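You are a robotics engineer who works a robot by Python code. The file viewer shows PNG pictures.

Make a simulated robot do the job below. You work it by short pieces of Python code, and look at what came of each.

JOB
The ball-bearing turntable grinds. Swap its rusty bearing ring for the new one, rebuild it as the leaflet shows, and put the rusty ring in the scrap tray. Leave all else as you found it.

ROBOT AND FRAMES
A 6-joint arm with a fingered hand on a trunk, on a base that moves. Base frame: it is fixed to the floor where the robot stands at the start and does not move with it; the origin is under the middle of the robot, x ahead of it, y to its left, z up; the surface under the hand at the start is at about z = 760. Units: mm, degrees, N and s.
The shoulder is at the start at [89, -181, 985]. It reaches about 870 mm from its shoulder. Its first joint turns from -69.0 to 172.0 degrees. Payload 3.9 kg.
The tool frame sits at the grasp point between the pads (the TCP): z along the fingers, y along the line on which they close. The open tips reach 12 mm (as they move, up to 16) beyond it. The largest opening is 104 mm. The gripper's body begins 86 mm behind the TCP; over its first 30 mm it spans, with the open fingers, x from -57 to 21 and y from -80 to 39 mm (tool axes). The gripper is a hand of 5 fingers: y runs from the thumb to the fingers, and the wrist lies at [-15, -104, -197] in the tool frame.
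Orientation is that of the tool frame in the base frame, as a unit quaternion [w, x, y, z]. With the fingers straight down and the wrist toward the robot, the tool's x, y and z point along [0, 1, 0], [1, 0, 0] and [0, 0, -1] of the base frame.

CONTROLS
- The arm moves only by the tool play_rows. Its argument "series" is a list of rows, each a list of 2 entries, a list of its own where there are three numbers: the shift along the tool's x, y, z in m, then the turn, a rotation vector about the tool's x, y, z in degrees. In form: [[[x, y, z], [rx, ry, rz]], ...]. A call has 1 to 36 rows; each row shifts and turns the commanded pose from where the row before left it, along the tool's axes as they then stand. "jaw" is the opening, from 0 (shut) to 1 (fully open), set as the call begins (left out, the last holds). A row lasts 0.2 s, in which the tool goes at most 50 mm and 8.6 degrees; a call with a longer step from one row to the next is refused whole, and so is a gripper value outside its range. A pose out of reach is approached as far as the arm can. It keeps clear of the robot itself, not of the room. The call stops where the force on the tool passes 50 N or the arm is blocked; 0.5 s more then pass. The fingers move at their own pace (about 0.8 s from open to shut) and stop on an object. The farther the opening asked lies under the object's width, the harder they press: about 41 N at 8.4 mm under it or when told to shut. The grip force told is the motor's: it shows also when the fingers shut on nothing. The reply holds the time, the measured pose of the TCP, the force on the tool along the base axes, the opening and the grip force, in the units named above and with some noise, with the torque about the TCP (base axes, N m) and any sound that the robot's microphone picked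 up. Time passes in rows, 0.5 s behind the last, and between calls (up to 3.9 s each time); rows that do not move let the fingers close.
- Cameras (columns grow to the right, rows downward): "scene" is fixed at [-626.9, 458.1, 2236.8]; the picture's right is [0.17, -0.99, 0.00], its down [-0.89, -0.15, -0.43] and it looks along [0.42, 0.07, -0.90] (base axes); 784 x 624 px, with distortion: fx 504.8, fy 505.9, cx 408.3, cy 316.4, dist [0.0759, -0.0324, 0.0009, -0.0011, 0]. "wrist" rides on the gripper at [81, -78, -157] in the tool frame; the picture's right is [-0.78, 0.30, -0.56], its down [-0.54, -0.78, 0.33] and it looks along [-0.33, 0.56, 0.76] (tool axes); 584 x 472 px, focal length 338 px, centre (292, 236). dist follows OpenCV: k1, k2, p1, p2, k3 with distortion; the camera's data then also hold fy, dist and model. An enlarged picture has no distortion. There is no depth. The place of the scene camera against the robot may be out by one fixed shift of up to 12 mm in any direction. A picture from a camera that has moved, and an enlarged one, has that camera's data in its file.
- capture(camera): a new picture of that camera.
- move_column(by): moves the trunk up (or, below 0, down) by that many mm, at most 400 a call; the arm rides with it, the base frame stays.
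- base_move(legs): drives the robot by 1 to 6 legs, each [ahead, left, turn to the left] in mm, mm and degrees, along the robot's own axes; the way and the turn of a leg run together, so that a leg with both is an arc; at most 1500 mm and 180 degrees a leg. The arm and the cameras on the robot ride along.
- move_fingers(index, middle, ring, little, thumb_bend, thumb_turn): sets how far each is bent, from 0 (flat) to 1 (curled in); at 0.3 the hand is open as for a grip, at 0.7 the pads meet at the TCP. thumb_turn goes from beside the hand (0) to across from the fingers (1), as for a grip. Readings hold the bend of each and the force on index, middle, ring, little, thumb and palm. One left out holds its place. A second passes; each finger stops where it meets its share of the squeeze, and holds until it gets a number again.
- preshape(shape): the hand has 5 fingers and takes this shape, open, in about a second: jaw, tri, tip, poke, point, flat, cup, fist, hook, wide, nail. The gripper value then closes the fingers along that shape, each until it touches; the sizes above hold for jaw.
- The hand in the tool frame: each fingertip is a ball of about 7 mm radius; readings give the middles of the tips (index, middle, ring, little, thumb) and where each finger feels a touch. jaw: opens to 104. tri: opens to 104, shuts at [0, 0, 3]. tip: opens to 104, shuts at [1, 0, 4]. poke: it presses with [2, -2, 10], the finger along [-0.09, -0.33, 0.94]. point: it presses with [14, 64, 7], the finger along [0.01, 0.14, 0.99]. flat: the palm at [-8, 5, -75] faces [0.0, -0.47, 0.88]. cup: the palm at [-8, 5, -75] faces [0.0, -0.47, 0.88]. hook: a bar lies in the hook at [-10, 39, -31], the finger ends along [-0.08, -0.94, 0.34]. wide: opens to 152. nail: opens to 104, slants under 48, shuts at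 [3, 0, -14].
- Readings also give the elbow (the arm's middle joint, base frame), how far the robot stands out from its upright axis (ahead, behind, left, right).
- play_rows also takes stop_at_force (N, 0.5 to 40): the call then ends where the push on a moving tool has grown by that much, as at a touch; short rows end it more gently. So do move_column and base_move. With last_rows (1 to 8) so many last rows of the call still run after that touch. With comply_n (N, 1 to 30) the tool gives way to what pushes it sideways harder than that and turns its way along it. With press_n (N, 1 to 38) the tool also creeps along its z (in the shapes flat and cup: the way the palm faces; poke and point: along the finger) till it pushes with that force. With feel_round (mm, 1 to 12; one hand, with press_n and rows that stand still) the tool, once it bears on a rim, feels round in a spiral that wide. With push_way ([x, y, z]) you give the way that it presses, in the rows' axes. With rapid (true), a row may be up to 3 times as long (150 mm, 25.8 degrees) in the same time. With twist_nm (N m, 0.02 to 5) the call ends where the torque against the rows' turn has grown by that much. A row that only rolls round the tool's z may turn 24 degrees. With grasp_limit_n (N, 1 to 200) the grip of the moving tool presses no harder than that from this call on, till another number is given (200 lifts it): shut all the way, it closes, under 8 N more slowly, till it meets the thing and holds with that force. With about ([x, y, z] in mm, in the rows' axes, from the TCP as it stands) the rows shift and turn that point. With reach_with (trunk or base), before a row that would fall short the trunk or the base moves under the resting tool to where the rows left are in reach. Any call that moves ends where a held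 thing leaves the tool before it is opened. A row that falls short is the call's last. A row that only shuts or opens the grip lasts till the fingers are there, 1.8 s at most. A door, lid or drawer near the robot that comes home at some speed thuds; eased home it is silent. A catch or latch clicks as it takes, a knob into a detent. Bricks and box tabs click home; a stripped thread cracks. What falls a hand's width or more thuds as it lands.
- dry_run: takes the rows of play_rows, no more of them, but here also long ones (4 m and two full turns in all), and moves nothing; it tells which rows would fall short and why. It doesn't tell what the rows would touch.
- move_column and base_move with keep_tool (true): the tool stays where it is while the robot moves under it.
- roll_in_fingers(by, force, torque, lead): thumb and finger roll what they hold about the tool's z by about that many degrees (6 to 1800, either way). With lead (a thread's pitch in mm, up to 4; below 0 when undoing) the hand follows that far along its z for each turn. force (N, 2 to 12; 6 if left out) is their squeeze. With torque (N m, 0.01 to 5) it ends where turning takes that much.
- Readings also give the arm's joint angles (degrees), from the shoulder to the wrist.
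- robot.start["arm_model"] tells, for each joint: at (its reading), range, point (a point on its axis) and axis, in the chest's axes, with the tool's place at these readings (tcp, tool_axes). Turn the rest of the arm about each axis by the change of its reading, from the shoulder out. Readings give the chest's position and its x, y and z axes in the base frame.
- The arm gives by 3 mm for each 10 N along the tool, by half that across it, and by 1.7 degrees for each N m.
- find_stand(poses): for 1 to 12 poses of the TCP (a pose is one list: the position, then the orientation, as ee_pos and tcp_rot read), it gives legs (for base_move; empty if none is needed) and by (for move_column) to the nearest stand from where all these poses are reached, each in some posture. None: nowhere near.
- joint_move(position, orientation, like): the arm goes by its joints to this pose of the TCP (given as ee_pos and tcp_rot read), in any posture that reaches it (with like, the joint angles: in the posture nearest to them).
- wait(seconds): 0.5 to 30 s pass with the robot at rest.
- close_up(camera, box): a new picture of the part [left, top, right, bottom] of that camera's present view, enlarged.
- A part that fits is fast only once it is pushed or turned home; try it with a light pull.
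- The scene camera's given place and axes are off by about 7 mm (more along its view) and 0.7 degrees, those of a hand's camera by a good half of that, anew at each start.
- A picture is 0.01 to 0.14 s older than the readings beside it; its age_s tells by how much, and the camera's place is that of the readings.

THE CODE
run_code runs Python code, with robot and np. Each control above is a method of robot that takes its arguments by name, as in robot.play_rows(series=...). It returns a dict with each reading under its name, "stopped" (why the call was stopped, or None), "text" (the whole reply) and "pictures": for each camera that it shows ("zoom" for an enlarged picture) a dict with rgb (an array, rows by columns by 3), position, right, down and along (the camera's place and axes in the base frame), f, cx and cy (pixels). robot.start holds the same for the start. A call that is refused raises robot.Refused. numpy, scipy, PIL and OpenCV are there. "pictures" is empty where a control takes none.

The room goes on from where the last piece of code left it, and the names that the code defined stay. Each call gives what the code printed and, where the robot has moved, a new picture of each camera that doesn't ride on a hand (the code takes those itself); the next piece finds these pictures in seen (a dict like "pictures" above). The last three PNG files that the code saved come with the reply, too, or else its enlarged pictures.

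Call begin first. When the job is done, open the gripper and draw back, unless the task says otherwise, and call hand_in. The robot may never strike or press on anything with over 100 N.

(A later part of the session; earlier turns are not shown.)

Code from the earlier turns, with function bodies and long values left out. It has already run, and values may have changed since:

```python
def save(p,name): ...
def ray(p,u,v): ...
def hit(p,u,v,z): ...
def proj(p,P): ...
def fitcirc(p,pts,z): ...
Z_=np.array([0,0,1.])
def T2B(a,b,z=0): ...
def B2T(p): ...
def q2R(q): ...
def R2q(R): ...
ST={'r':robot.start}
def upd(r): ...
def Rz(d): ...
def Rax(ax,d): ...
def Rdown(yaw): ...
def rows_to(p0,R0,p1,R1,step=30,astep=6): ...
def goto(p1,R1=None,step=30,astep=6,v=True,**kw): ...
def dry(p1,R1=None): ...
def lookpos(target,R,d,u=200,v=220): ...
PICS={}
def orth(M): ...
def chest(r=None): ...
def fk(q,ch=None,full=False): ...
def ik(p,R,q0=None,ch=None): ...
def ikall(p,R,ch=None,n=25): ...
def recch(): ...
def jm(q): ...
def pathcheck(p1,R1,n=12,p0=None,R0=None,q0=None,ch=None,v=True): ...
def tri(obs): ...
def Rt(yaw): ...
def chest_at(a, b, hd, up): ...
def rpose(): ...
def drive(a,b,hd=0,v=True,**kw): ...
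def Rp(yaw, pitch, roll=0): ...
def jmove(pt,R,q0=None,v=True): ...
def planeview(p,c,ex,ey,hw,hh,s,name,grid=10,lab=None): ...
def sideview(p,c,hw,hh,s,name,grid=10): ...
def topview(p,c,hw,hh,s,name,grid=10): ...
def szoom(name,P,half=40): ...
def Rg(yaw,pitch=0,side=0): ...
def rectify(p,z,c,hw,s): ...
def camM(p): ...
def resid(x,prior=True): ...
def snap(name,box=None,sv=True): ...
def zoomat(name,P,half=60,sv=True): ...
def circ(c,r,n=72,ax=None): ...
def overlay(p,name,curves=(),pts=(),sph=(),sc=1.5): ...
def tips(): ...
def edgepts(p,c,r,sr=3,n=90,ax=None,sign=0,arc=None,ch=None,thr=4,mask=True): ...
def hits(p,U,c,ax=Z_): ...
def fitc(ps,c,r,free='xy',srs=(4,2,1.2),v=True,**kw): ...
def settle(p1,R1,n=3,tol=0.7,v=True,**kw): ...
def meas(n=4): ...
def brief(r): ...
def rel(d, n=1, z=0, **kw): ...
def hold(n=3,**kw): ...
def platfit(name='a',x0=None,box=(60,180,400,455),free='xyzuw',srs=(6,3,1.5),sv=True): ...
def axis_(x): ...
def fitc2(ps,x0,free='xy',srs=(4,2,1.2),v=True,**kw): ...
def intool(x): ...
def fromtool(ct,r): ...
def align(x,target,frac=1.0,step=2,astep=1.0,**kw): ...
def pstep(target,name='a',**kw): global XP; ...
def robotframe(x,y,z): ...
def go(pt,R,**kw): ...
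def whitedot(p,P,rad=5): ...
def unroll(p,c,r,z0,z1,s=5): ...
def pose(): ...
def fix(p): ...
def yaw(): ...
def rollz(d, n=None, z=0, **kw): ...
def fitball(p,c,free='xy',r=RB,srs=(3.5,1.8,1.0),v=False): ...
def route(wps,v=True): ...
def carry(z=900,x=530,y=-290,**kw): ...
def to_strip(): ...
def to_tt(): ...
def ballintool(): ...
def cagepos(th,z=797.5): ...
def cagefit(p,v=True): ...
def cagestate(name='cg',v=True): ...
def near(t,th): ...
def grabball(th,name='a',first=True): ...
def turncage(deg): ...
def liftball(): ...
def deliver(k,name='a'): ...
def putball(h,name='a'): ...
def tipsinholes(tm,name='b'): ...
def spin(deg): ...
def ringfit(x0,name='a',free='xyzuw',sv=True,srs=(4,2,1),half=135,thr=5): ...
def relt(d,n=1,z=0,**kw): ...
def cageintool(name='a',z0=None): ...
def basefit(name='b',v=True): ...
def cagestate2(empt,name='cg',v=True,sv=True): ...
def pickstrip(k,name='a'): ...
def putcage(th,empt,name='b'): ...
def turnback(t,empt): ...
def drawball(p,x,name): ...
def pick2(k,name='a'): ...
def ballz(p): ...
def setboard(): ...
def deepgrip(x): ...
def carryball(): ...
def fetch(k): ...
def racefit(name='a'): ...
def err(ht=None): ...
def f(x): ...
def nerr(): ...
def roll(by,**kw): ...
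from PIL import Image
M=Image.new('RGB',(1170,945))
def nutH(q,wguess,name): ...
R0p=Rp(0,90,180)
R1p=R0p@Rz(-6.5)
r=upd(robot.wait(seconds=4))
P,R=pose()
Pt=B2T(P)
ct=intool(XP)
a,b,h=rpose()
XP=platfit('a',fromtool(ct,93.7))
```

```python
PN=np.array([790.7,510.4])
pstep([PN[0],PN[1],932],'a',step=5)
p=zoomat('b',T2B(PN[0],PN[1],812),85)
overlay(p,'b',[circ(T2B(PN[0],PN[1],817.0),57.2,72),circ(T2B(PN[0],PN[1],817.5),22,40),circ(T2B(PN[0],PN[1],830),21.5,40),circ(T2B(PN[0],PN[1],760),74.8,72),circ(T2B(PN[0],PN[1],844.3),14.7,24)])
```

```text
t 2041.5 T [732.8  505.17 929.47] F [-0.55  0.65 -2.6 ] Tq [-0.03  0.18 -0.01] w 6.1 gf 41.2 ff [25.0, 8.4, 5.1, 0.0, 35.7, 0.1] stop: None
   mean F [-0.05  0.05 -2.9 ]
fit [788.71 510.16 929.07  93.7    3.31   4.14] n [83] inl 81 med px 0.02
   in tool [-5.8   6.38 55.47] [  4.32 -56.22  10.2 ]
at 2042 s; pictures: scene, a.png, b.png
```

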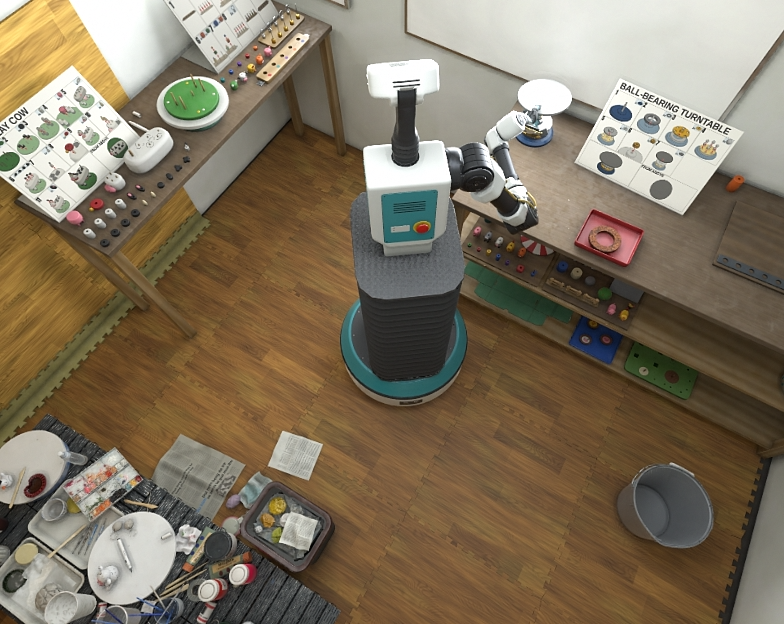

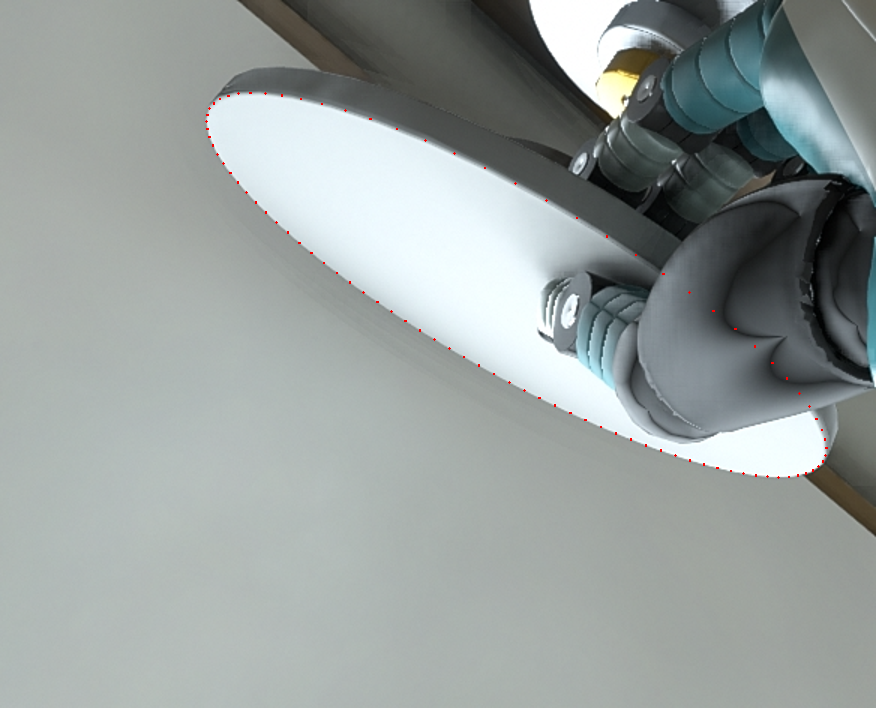

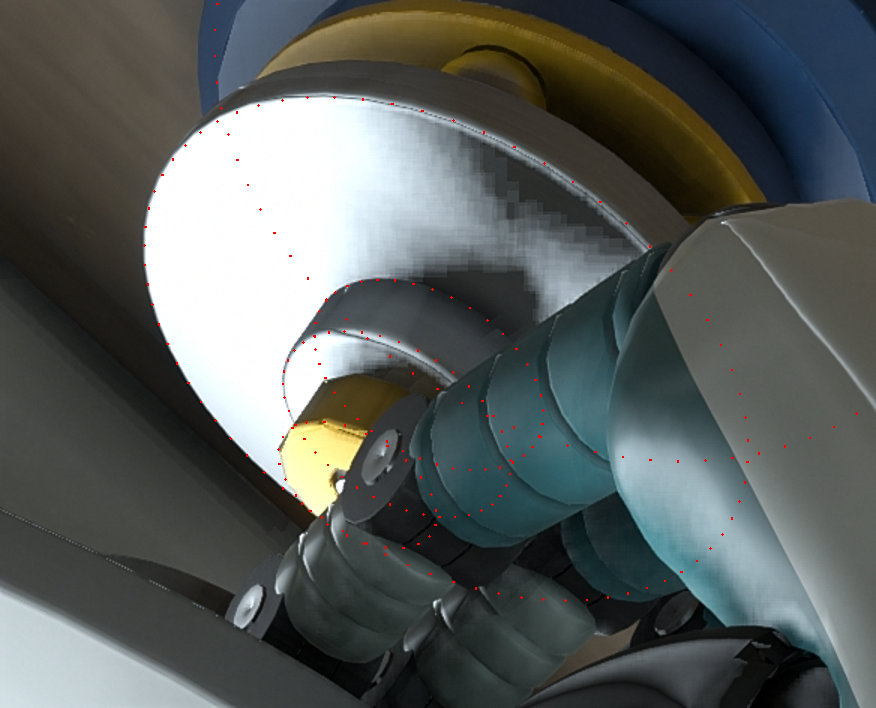

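```python
pstep([PN[0],PN[1],905],'a',step=4,stop_at_force=4)
pstep([PN[0],PN[1],888],'b',step=3,stop_at_force=3); print(ST['r'].get('touch'),ST['r']['finger forces'])
```

```text
t 2044.3 T [735.78 505.52 902.9 ] F [ 0.46  0.48 -3.  ] Tq [-0.02  0.17  0.01] w 6.1 gf 40.9 ff [25.1, 8.4, 5.0, 0.0, 35.7, 0.1] stop: None
   mean F [ 0.09 -0.28 -2.87]
fit [791.51 510.2  905.97  93.7    0.2    0.22] n [82] inl 82 med px 0.01
   in tool [-5.46  6.58 55.35] [  4.15 -56.18  10.5 ]
t 2046.5 T [735.11 505.12 883.97] F [ 0.23 -0.34 -3.  ] Tq [-0.06  0.12 -0.01] w 5.9 gf 40.8 ff [23.5, 9.2, 4.5, 0.1, 34.2, 0.0] stop: None
   mean F [ 0.12 -0.   -3.2 ]
fit [790.9  511.11 886.9   93.7    0.23  -1.34] n [82] inl 80 med px 0.02
   in tool [-6.87  6.75 55.35] [  5.42 -56.04  10.63]
[[5.3, 6.1, 2.7], [-11.8, 5.0, 3.8], [-26.9, 3.3, -0.1], None, [-0.5, -3.1, 0.9]] [23.5, 9.2, 4.5, 0.1, 34.2, 0.0]
at 2047 s; pictures: scene, a.png, b.png
```

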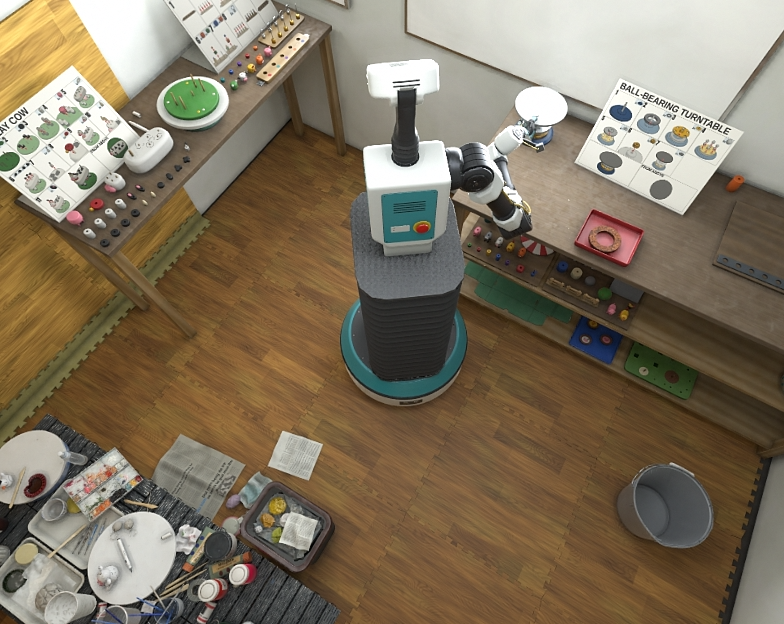

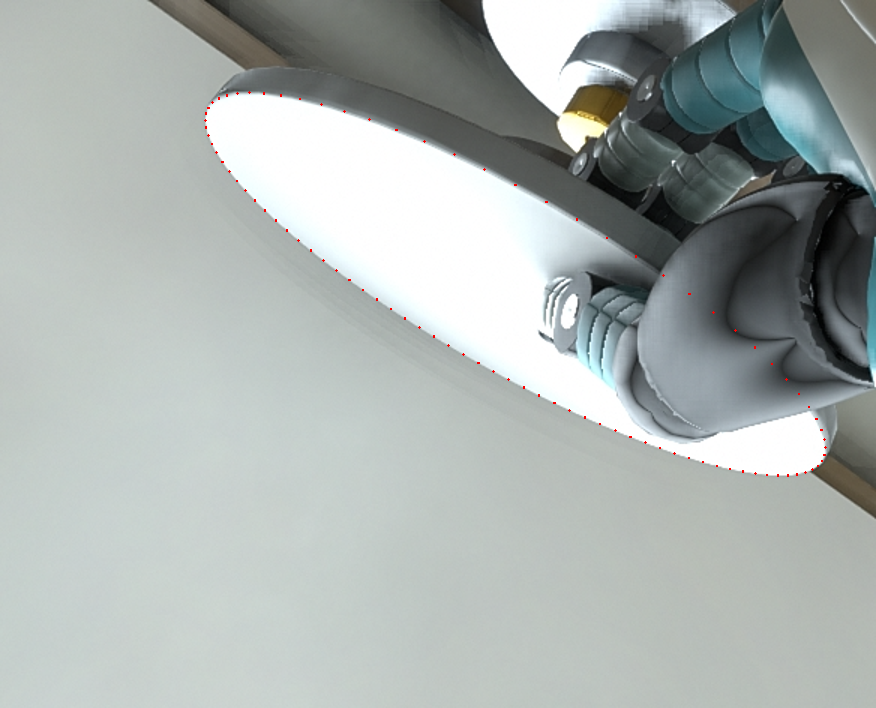

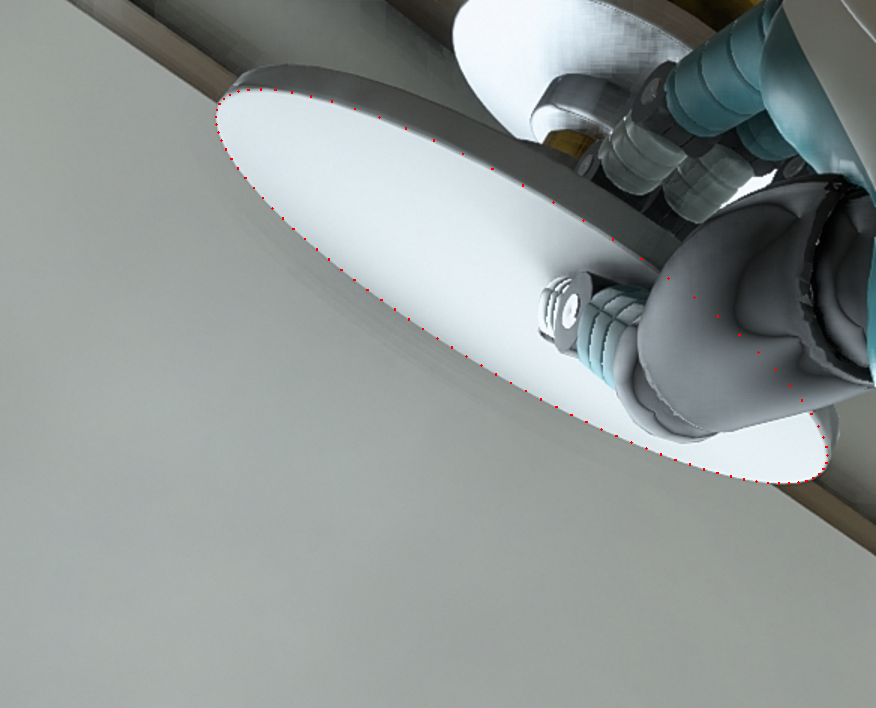

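```python
r=pstep([PN[0],PN[1],874],'a',step=1.5,stop_at_force=2.5)
if not r['stopped']:
    r=pstep([PN[0],PN[1],865],'b',step=0.7,stop_at_force=2.5)
```

```text
t 2049.4 T [734.54 503.77 872.35] F [ 0.19  0.07 -3.5 ] Tq [-0.03  0.12  0.01] w 5.9 gf 41.2 ff [23.6, 9.4, 4.2, 0.0, 34.5, 0.1] stop: None
   mean F [-0.23 -0.01 -3.11]
fit [790.17 509.68 875.53  93.7   -0.16  -0.11] n [82] inl 78 med px 0.06
   in tool [-6.69  6.82 55.21] [  5.46 -56.02  10.72]
t 2053.4 T [735.66 504.94 861.01] F [ 0.75  0.58 -2.4 ] Tq [-0.02  0.13 -0.01] w 6.2 gf 41.2 ff [23.8, 9.5, 3.8, 0.1, 34.3, 0.0] stop: None
   mean F [ 0.2   0.03 -2.95]
fit [791.24 510.37 864.34  93.7   -0.39   0.23] n [82] inl 76 med px 0.07
   in tool [-6.22  6.79 55.18] [  5.23 -56.07  10.57]
at 2053 s; pictures: scene, a.png, b.png
```

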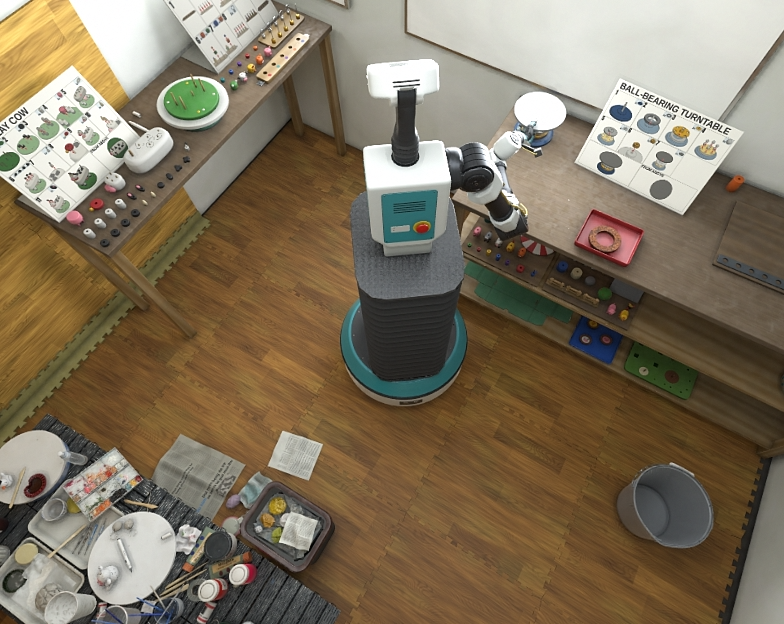

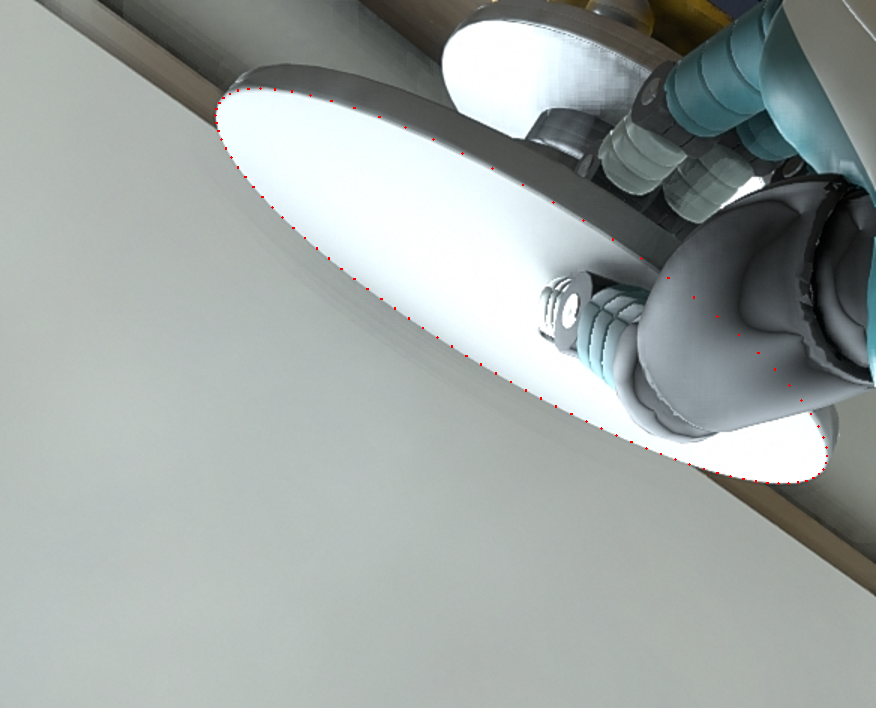

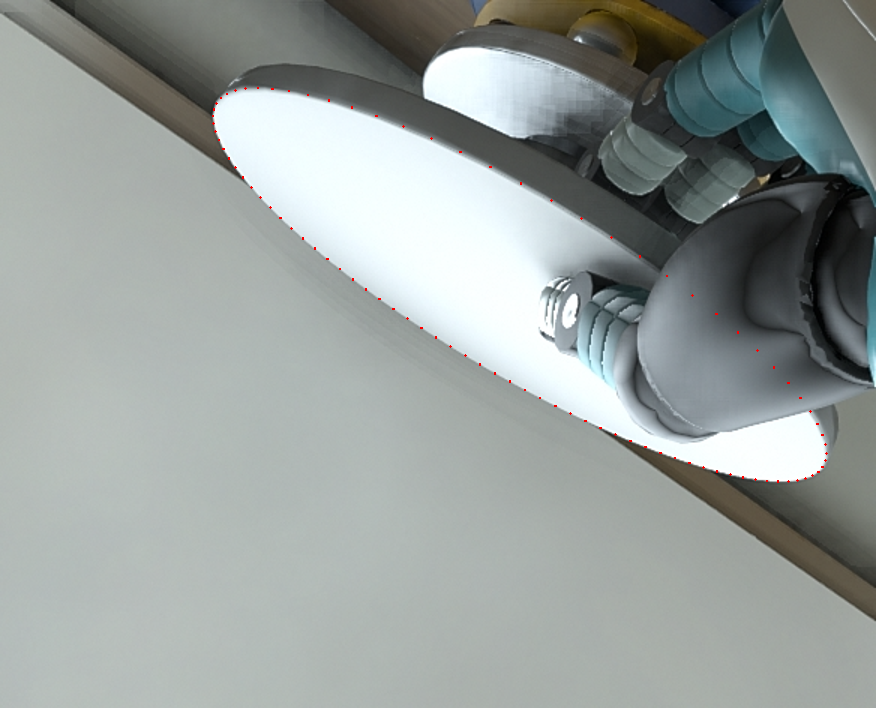

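```python
ct=intool(XP); r=rel((0,0,-12),20,0,stop_at_force=3); r=hold(3); print(B2T(r['mean force']))
XP=platfit('a',fromtool(ct,93.7)); print(intool(XP))
```

```text
t 2057.3 T [735.53 504.91 852.39] F [-1.63 -0.79 -0.9 ] Tq [-0.03  0.16 -0.02] w 6.2 gf 41.0 ff [22.8, 9.6, 4.8, 0.0, 35.2, 0.0] stop: stopped in row 17: the force on the tool changed by as much as was asked; the commanded pose now lies on the row's line, as far along as the tool got
t 2058.0 T [735.53 505.02 852.44] F [-0.81 -0.71 -0.4 ] Tq [-0.03  0.16 -0.01] w 6.2 gf 40.5 ff [22.9, 9.7, 4.8, 0.0, 35.2, 0.0] stop: None
[-0.65  0.08  0.11]
fit [791.09 510.26 856.57  93.7   -1.09  -0.19] n [82] inl 77 med px 0.16
(array([-5.96,  5.97, 55.32]), array([ 0.1 , -0.98,  0.17]))
at 2058 s; pictures: scene, a.png
```

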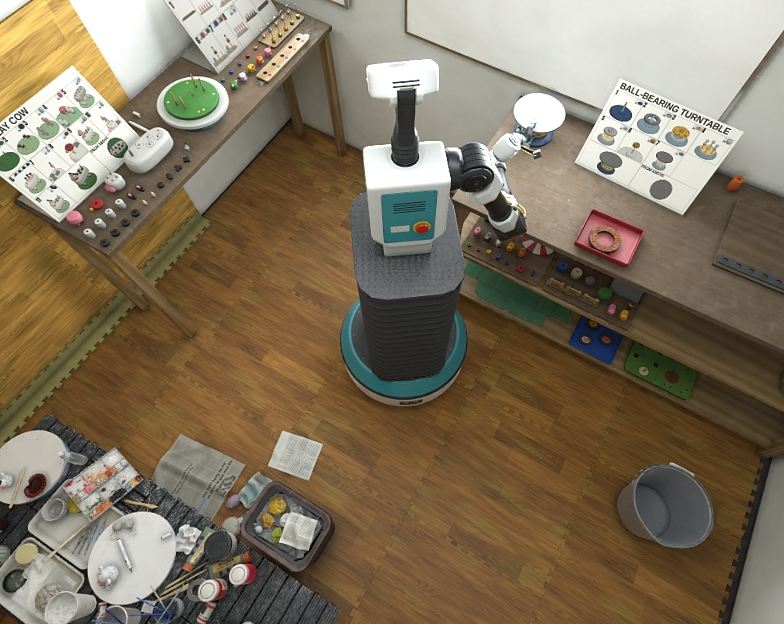

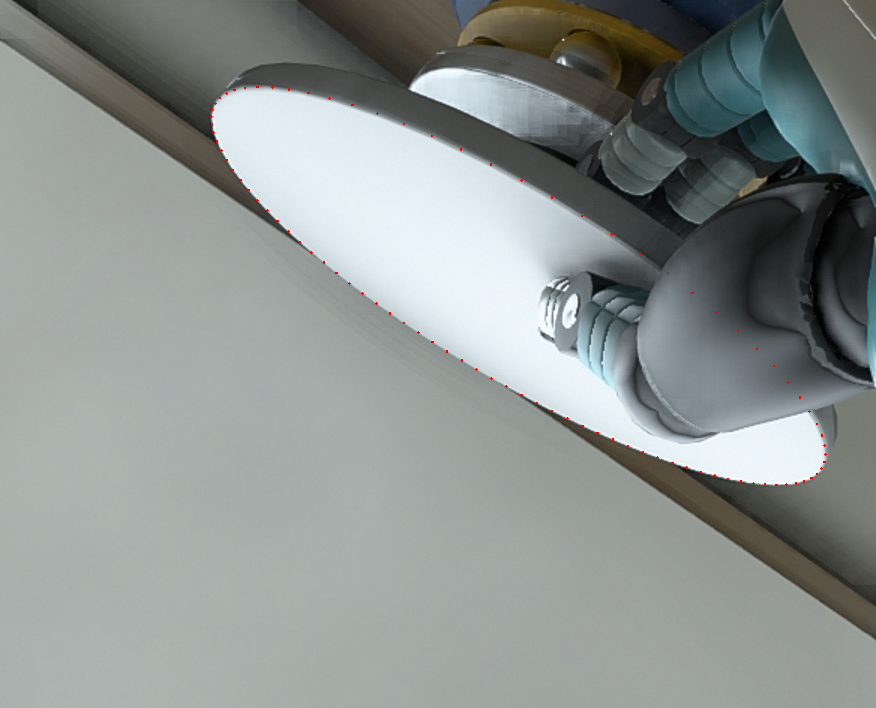

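```python
r=hold(4,jaw=0.14); r=hold(4,jaw=0.22); XP=platfit('a',XP)
r=rel((-70,0,0),20,1,stop_at_force=2.5)
XP=platfit('a',XP,box=(60,180,400,455)); p=snap('b')
```

```text
t 2059.7 T [733.9  505.24 853.41] F [-1.98 -0.7   2.6 ] Tq [0.09 0.1  0.  ] w 15.3 gf 0.1 ff [1.5, 4.7, 0.1, 0.1, 0.2, 0.0] stop: None
t 2061.3 T [733.1  506.07 859.95] F [-6.42 -0.16 11.9 ] Tq [0.1  0.26 0.01] w 22.4 gf 0.1 ff [1.0, 14.1, 0.1, 0.0, 0.0, 0.1] stop: None
fit [790.65 510.75 857.01  93.7   -0.28   0.07] n [64] inl 58 med px 0.15
t 2062.8 T [725.94 506.3  855.95] F [-4.36  1.21  1.  ] Tq [0.05 0.18 0.02] w 26.4 gf 0.1 ff [0.0, 4.5, 0.1, 0.0, 0.0, 0.0] stop: stopped in row 4: the force on the tool changed by as much as was asked; the commanded pose now lies on the row's line, as far along as the tool got
fit [790.95 510.65 856.84  93.7   -0.02   0.1 ] n [71] inl 63 med px 0.22
at 2063 s; pictures: scene, a.png, b.png
```

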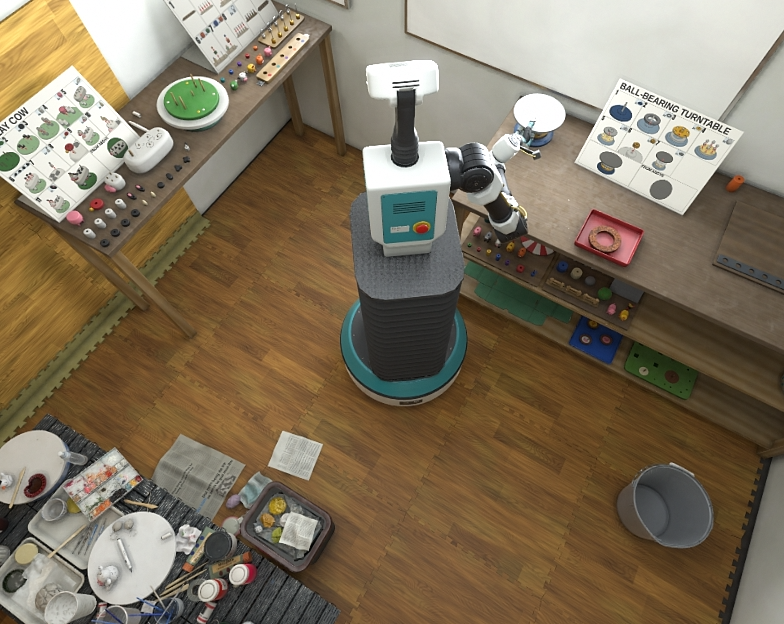

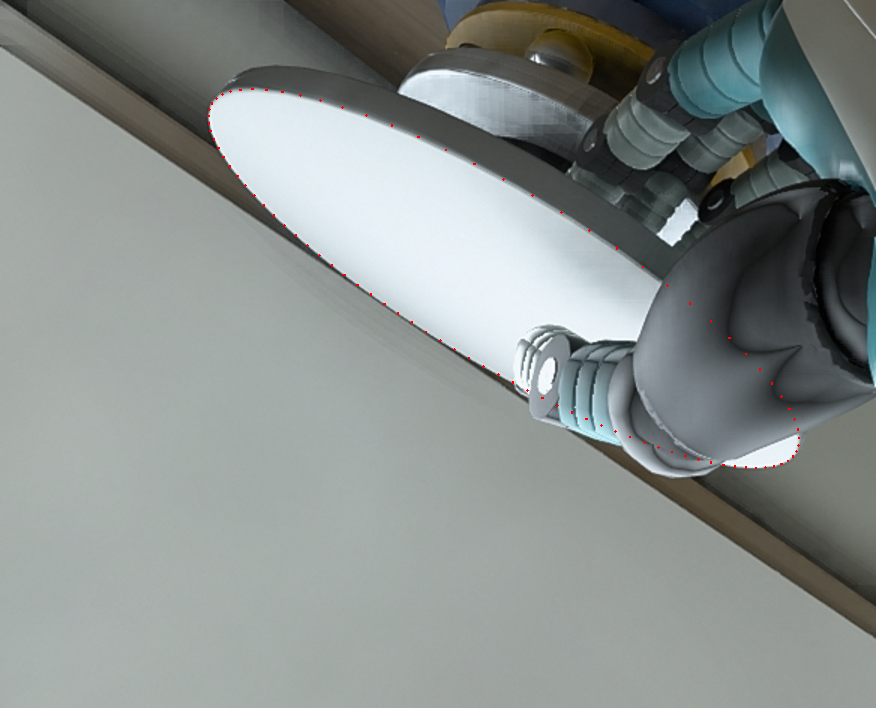

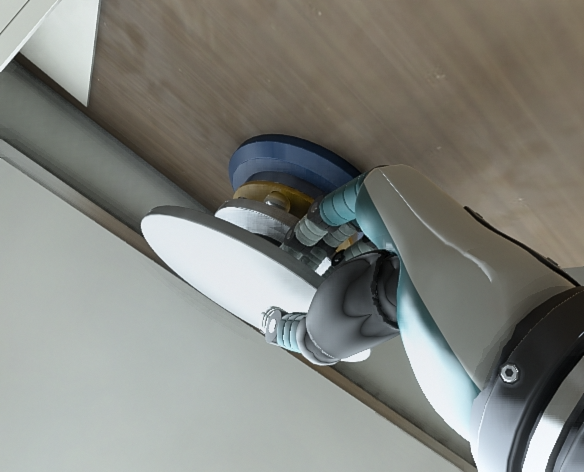

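```python
print(ST['r'].get('touch'),ST['r']['fingertips'])
r=rel((-10,0,0),8,2,stop_at_force=8); print(r.get('touch'))
if max(r['finger forces'])<1: r=rel((-60,0,0),15,1,stop_at_force=2.5)
XP=platfit('a',XP,box=(60,150,400,425)); p=snap('b')
```

```text
[None, [-11.2, 40.6, 2.7], None, None, None] [[5.5, 18.8, 3.8], [-10.9, 27.9, 4.8], [-26.9, 19.3, 0.9], [-41.5, 20.5, -12.7], [-0.3, -20.5, 2.7]]
t 2065.1 T [719.   506.35 856.8 ] F [ 0.86 -0.33 -0.1 ] Tq [-0.03 -0.01  0.  ] w 23.1 gf 0.1 ff [0.1, 0.0, 0.1, 0.0, 0.0, 0.0] stop: None
None
t 2069.3 T [658.61 506.07 857.86] F [0.78 0.49 0.6 ] Tq [-0.01 -0.03  0.01] w 23.1 gf 0.0 ff [0.1, 0.0, 0.0, 0.1, 0.0, 0.0] stop: None
fit [789.77 510.38 857.6   93.7   -0.09   0.03] n [69] inl 65 med px 0.22
at 2069 s; pictures: scene, a.png, b.png
```

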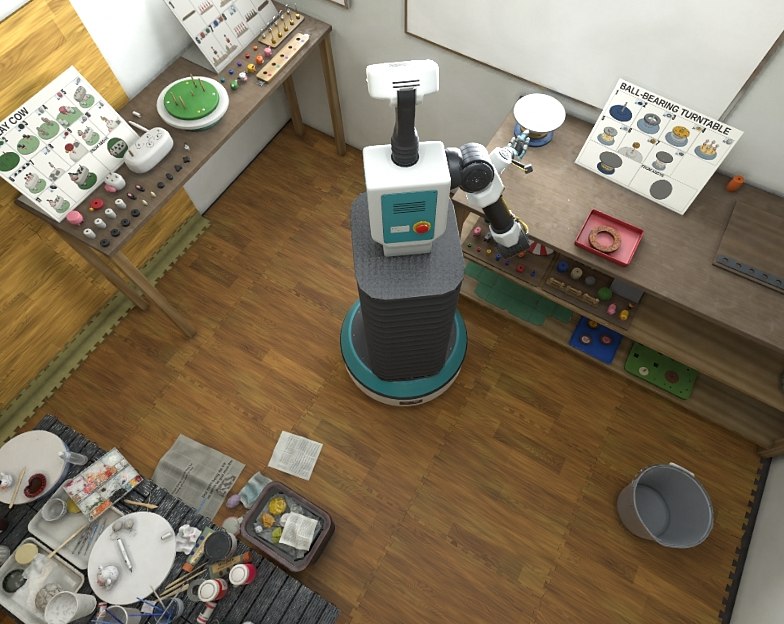

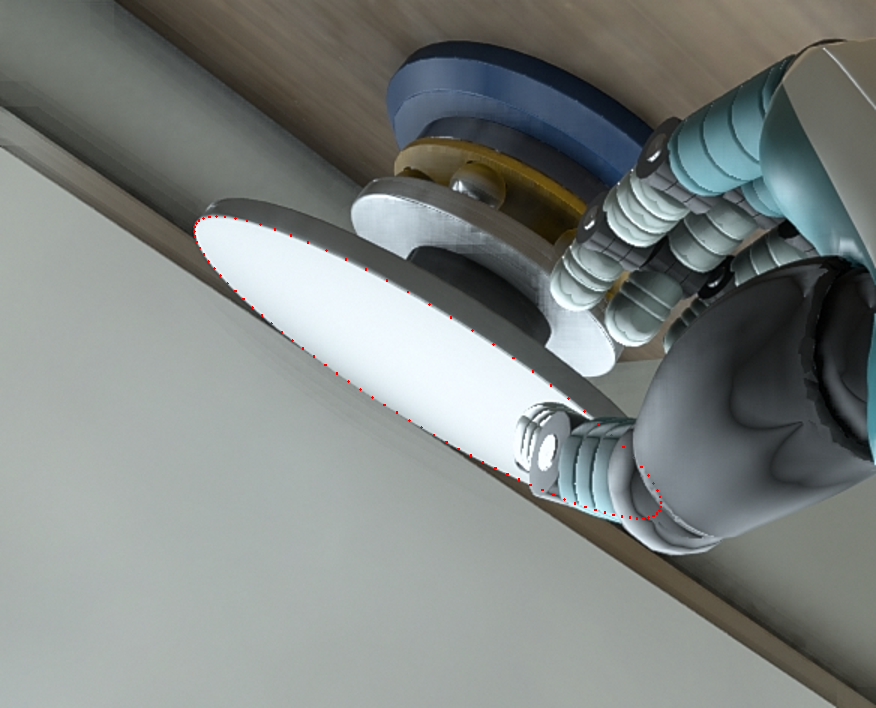

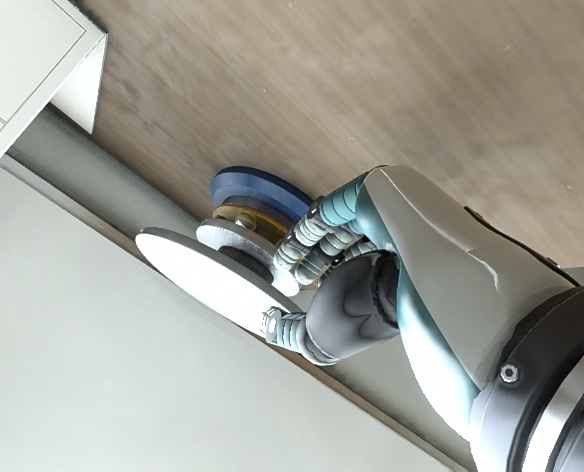

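```python
ims=[]
for k in ['ref','side1','side1z','s1','s2','tt']:
    q=PICS[k]; print(k,B2T(q['pose'][0]),B2T(q['position']),q['f'],q.get('robot'),[B2T(q['pose'][1][:,i]).round(2) for i in (1,2)]); ims.append(Image.fromarray(np.asarray(q['rgb']).astype('uint8')).resize((438,354)))
M=Image.new('RGB',(1314,708))
for i,im in enumerate(ims): M.paste(im,((i%3)*438,(i//3)*354))
M.save('m.png')
```

```text
Traceback (most recent call last):
  File "code185", line 3, in <module>
    q=PICS[k]; print(k,B2T(q['pose'][0]),B2T(q['position']),q['f'],q.get('robot'),[B2T(q['pose'][1][:,i]).round(2) for i in (1,2)]); ims.append(Image.fromarray(np.asarray(q['rgb']).astype('uint8')).resize((438,354)))
                           ~^^^^^^^^
KeyError: 'pose'
at 2069 s; pictures: none, as the robot has not moved
```

```python
ims=[]
for k in ['ref','side1','side1z','s1','s2','tt']:
    q=PICS[k]; print(k,B2T(q['position']),q['f'],q.get('robot'),B2T(q['along']).round(2)); ims.append(Image.fromarray(np.asarray(q['rgb']).astype('uint8')).resize((438,354)))
M=Image.new('RGB',(1314,708))
for i,im in enumerate(ims): M.paste(im,((i%3)*438,(i//3)*354))
M.save('m.png')
```

```text
ref [-744.25  221.26 2236.8 ] 1152.7 None [ 0.37  0.21 -0.9 ]
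side1 [199.35 514.93 856.89] 338.2 [3.6, 593.7, -0.3] [ 0.98 -0.01  0.18]
side1z [199.35 514.93 856.89] 1506.1 [3.6, 593.7, -0.3] [ 0.98 -0.01  0.18]
s1 [ 453.02 -419.35 1014.01] 759.7 [40.3, 5.5, -19.1] [ 0.56 -0.34 -0.76]
s2 [569.3  642.9  977.53] 1039.6 [246.3, 572.0, 10.2] [ 0.53 -0.6  -0.59]
tt [ 96.91 316.49 870.68] 1793.8 [-96.0, 596.4, 15.8] [ 0.82  0.26 -0.5 ]
at 2069 s; pictures: m.png
```

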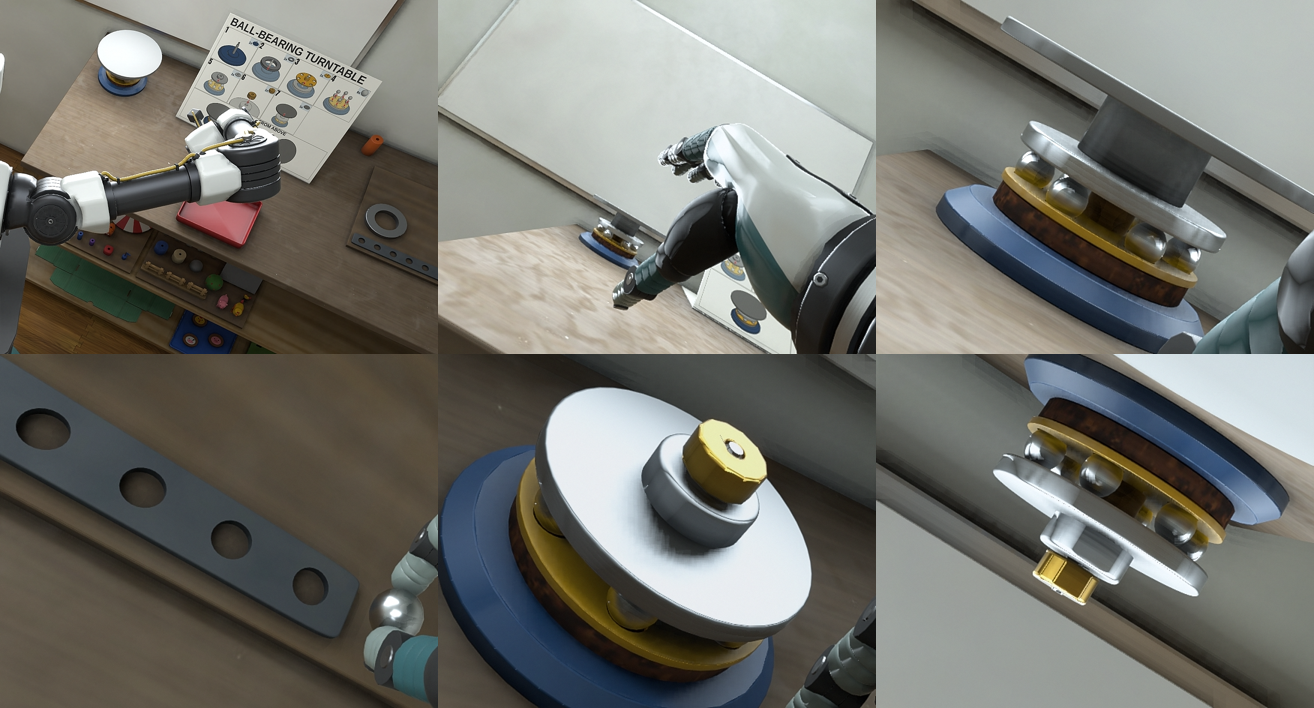

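```python
r=rel((-25,0,25),5,0)
a,b,h=rpose(); route([(-285,530,h)])
P,R=pose(); print(B2T(P))
go((275,390,880),R0p,step=10,astep=2,v=True); go((275,390,782),R0p,step=8,v=True,stop_at_force=3); hold(2)
p=zoomat('sideF',T2B(790.5,510.4,810),62); print(B2T(p['position']))
sideview(p,T2B(790.5,510.4,810),105,60,5,'a')
q=PICS['side1z']; sideview(q,T2B(788.4,516.3,810),105,60,5,'b');
```

```text
t 2070.8 T [634.15 505.94 881.01] F [ 0.13 -0.06 -0.9 ] Tq [ 0.01 -0.01  0.  ] w 23.1 gf 0.1 ff [0.0, 0.0, 0.0, 0.0, 0.1, 0.1] stop: None
robot [-290.33  530.66   36.1 ] stop None t 2073.4 w 23.1 [0.1, 0.0, 0.0, 0.0, 0.0, 0.0]
[332.83 390.02 882.01]
t 2075.3 T [275.16 390.16 880.37] F [-0.28 -0.42 -0.5 ] Tq [-0.01  0.02  0.01] w 23.1 gf 0.0 ff [0.0, 0.1, 0.0, 0.1, 0.0, 0.1] stop: None
t 2079.6 T [275.73 391.47 781.4 ] F [-0.13  0.06 -0.2 ] Tq [-0.02 -0.01  0.01] w 23.1 gf 0.1 ff [0.0, 0.1, 0.1, 0.0, 0.1, 0.0] stop: None
t 2080.1 T [275.56 391.46 781.63] F [-0.64  0.3   0.  ] Tq [ 0.02 -0.03  0.03] w 23.1 gf 0.0 ff [0.0, 0.1, 0.0, 0.1, 0.0, 0.0] stop: None
[113.19 311.12 866.98]
at 2080 s; pictures: scene, sideF.png, a.png, b.png
```

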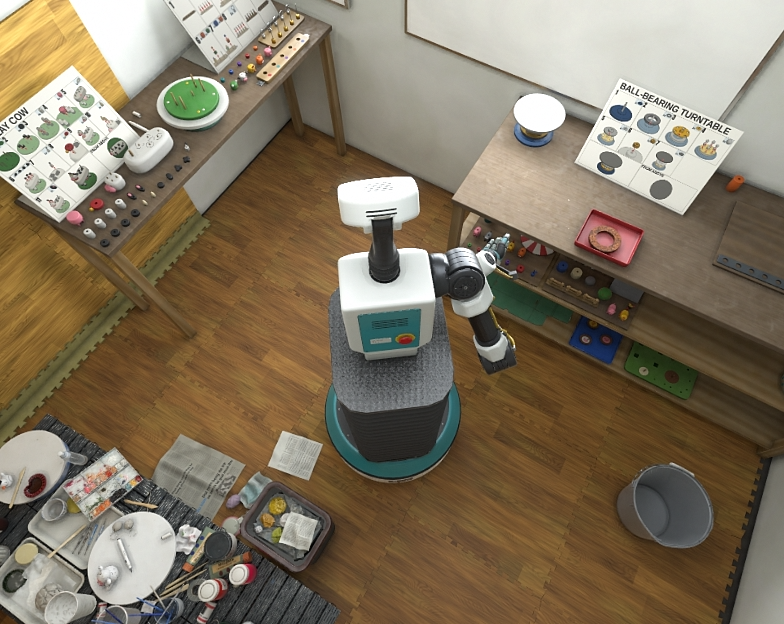

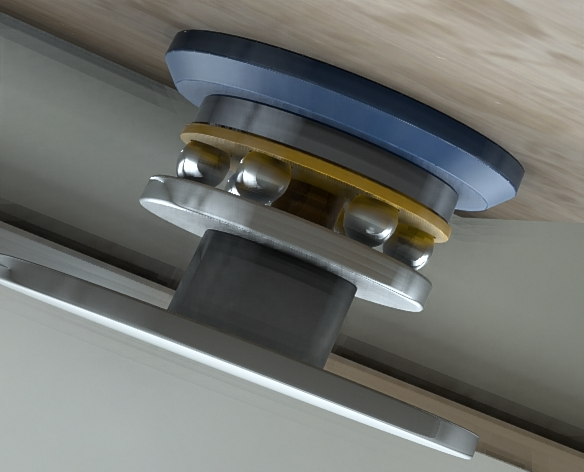

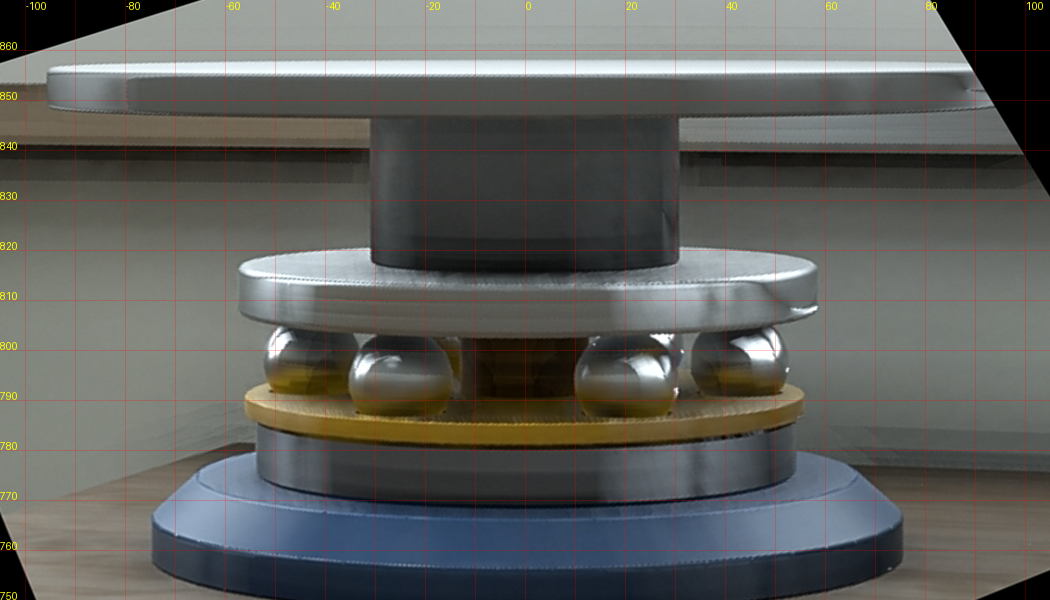

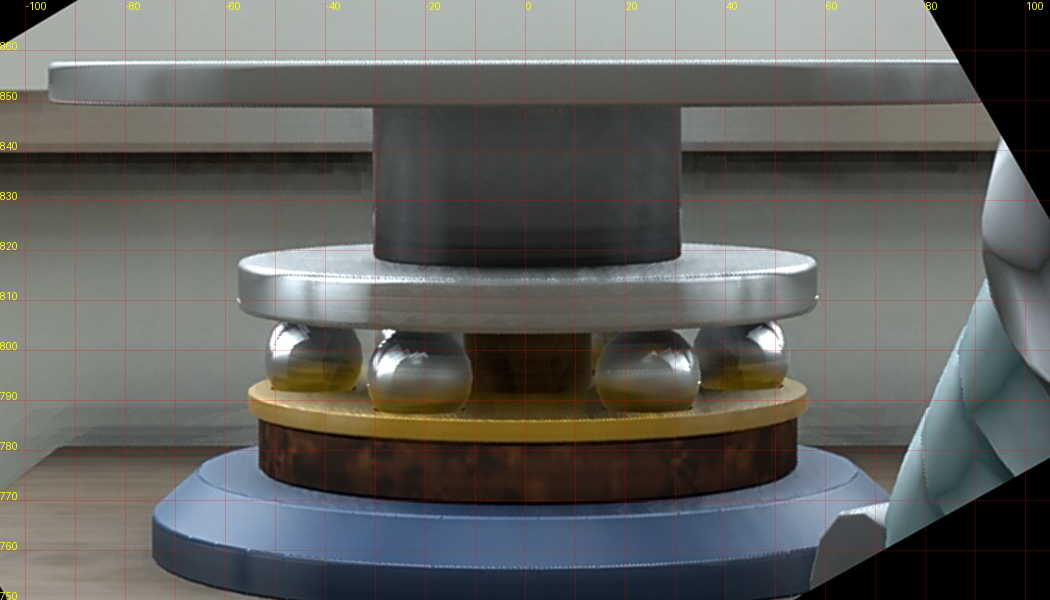

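```python
go((275,390,890),R0p,step=12,v=False)
r=upd(robot.preshape(shape='poke')); print(r['fingertips'])
go((320,390,890),R0p,step=12,v=False)
a,b,h=rpose(); route([(15,650,h)])
go((672,503,855),R0p,step=6,v=True,stop_at_force=3); hold(2)
p=zoomat('a',T2B(790.5,510.4,800),110); print(B2T(pose()[0]+pose()[1]@np.array(ST['r']['fingertips'][0]))); snap('b');
```

```text
[[2.3, 4.2, 4.0], [-8.9, -3.5, -43.4], [-25.4, -8.5, -48.5], [-38.1, -8.2, -56.7], [10.6, 0.0, -37.9]]
robot [ 17.72 648.41  36.2 ] stop None t 2088.1 w 0.2 [0.1, 0.0, 0.0, 0.0, 0.0, 0.0]
t 2090.8 T [672.67 503.1  853.1 ] F [ 0.65  0.55 -0.7 ] Tq [ 0.01 -0.03  0.02] w 0.2 gf 0.1 ff [0.1, 0.0, 0.1, 0.1, 0.0, 0.0] stop: None
t 2091.3 T [672.48 503.16 853.15] F [ 0.03 -0.09 -0.1 ] Tq [-0.01 -0.01 -0.01] w 0.2 gf 0.2 ff [0.1, 0.0, 0.0, 0.1, 0.1, 0.0] stop: None
[675.38 500.46 852.26]
at 2091 s; pictures: scene, a.png, b.png
```

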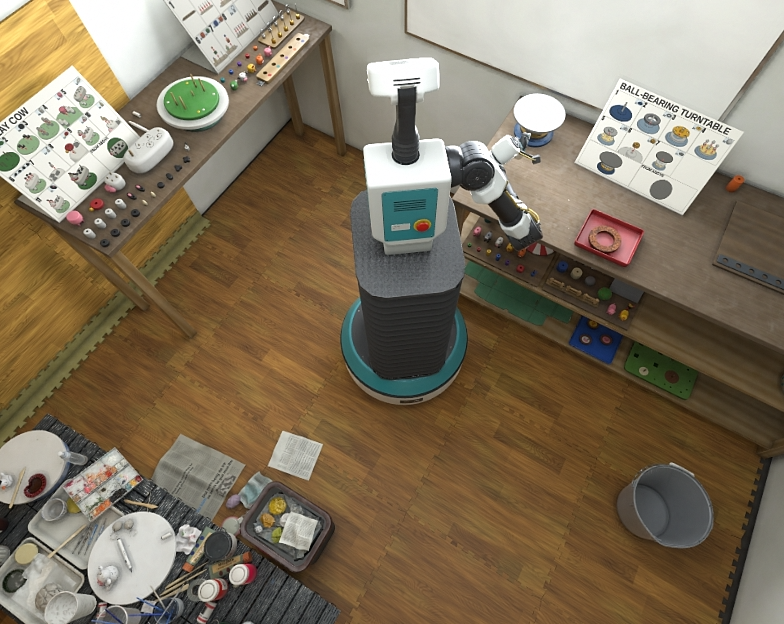

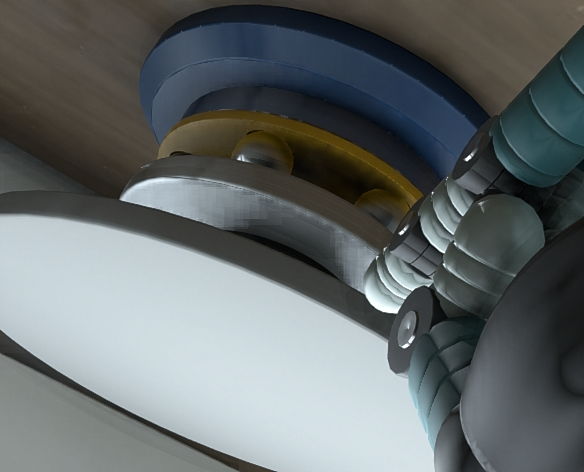

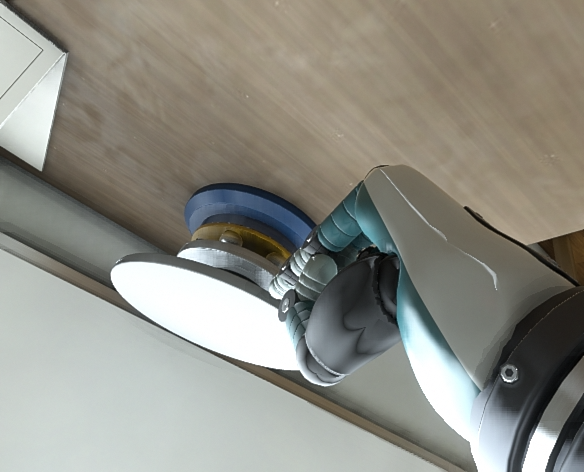

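```python
p0_=PICS['a']
r=rel((9,-2,2),6,1,stop_at_force=1.5)
r=rel((10,0,0),20,0,stop_at_force=1.2); print(r.get('touch'))
if r['stopped']:
    ft=pose()[0]+pose()[1]@np.array(r['fingertips'][0]); print(B2T(ft))
    P,R=pose(); c=R.T@(T2B(790.5,510.4,P[2])-P); ax=R.T@Z_
    r=upd(robot.play_rows(series=[[[0,0,0],[float(x) for x in ax*-1.0]]]*14,about=[float(x) for x in c],stop_at_force=3)); brief(r); print(r.get('touch'))
r=rel((-18,0,0),5,1)
go(B2T(p0_['pose'][0]),p0_['pose'][1],step=5,astep=2,v=True,stop_at_force=3); hold(2)
p=zoomat('b',T2B(790.5,510.4,800),110); save(p0_,'a.png')
```

```text
t 2092.9 T [681.36 501.38 856.12] F [0.6  0.11 0.  ] Tq [ 0.01 -0.02 -0.03] w 0.2 gf 0.0 ff [0.0, 0.0, 0.1, 0.1, 0.0, 0.0] stop: None
t 2096.9 T [687.33 502.49 854.93] F [-1.97 -1.02  0.  ] Tq [-0.03 -0.01  0.  ] w 0.2 gf 0.0 ff [1.5, 0.1, 0.1, 0.1, 0.1, 0.0] stop: stopped in row 17: the force on the tool changed by as much as was asked; the commanded pose now lies on the row's line, as far along as the tool got
[[3.1, 4.6, 11.3], None, None, None, None]
[690.22 500.68 855.15]
t 2100.1 T [689.97 527.71 856.83] F [-2.15 -0.23  0.8 ] Tq [ 0.03 -0.01 -0.01] w 0.2 gf 0.1 ff [1.7, 0.1, 0.0, 0.0, 0.0, 0.0] stop: None
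[[4.6, 2.4, 10.9], None, None, None, None]
t 2101.5 T [670.75 527.47 855.88] F [1.2  0.21 0.2 ] Tq [-0.    0.01  0.04] w 0.2 gf 0.0 ff [0.0, 0.1, 0.0, 0.0, 0.1, 0.0] stop: None
t 2103.4 T [672.88 503.09 854.2 ] F [ 0.3   0.64 -0.5 ] Tq [0.02 0.02 0.03] w 0.2 gf 0.1 ff [0.0, 0.0, 0.1, 0.0, 0.0, 0.0] stop: None
t 2103.8 T [672.89 503.46 854.33] F [-0.42  0.59  0.1 ] Tq [ 0.02  0.01 -0.01] w 0.2 gf 0.2 ff [0.0, 0.0, 0.1, 0.0, 0.1, 0.0] stop: None
at 2104 s; pictures: scene, b.png, a.png
```

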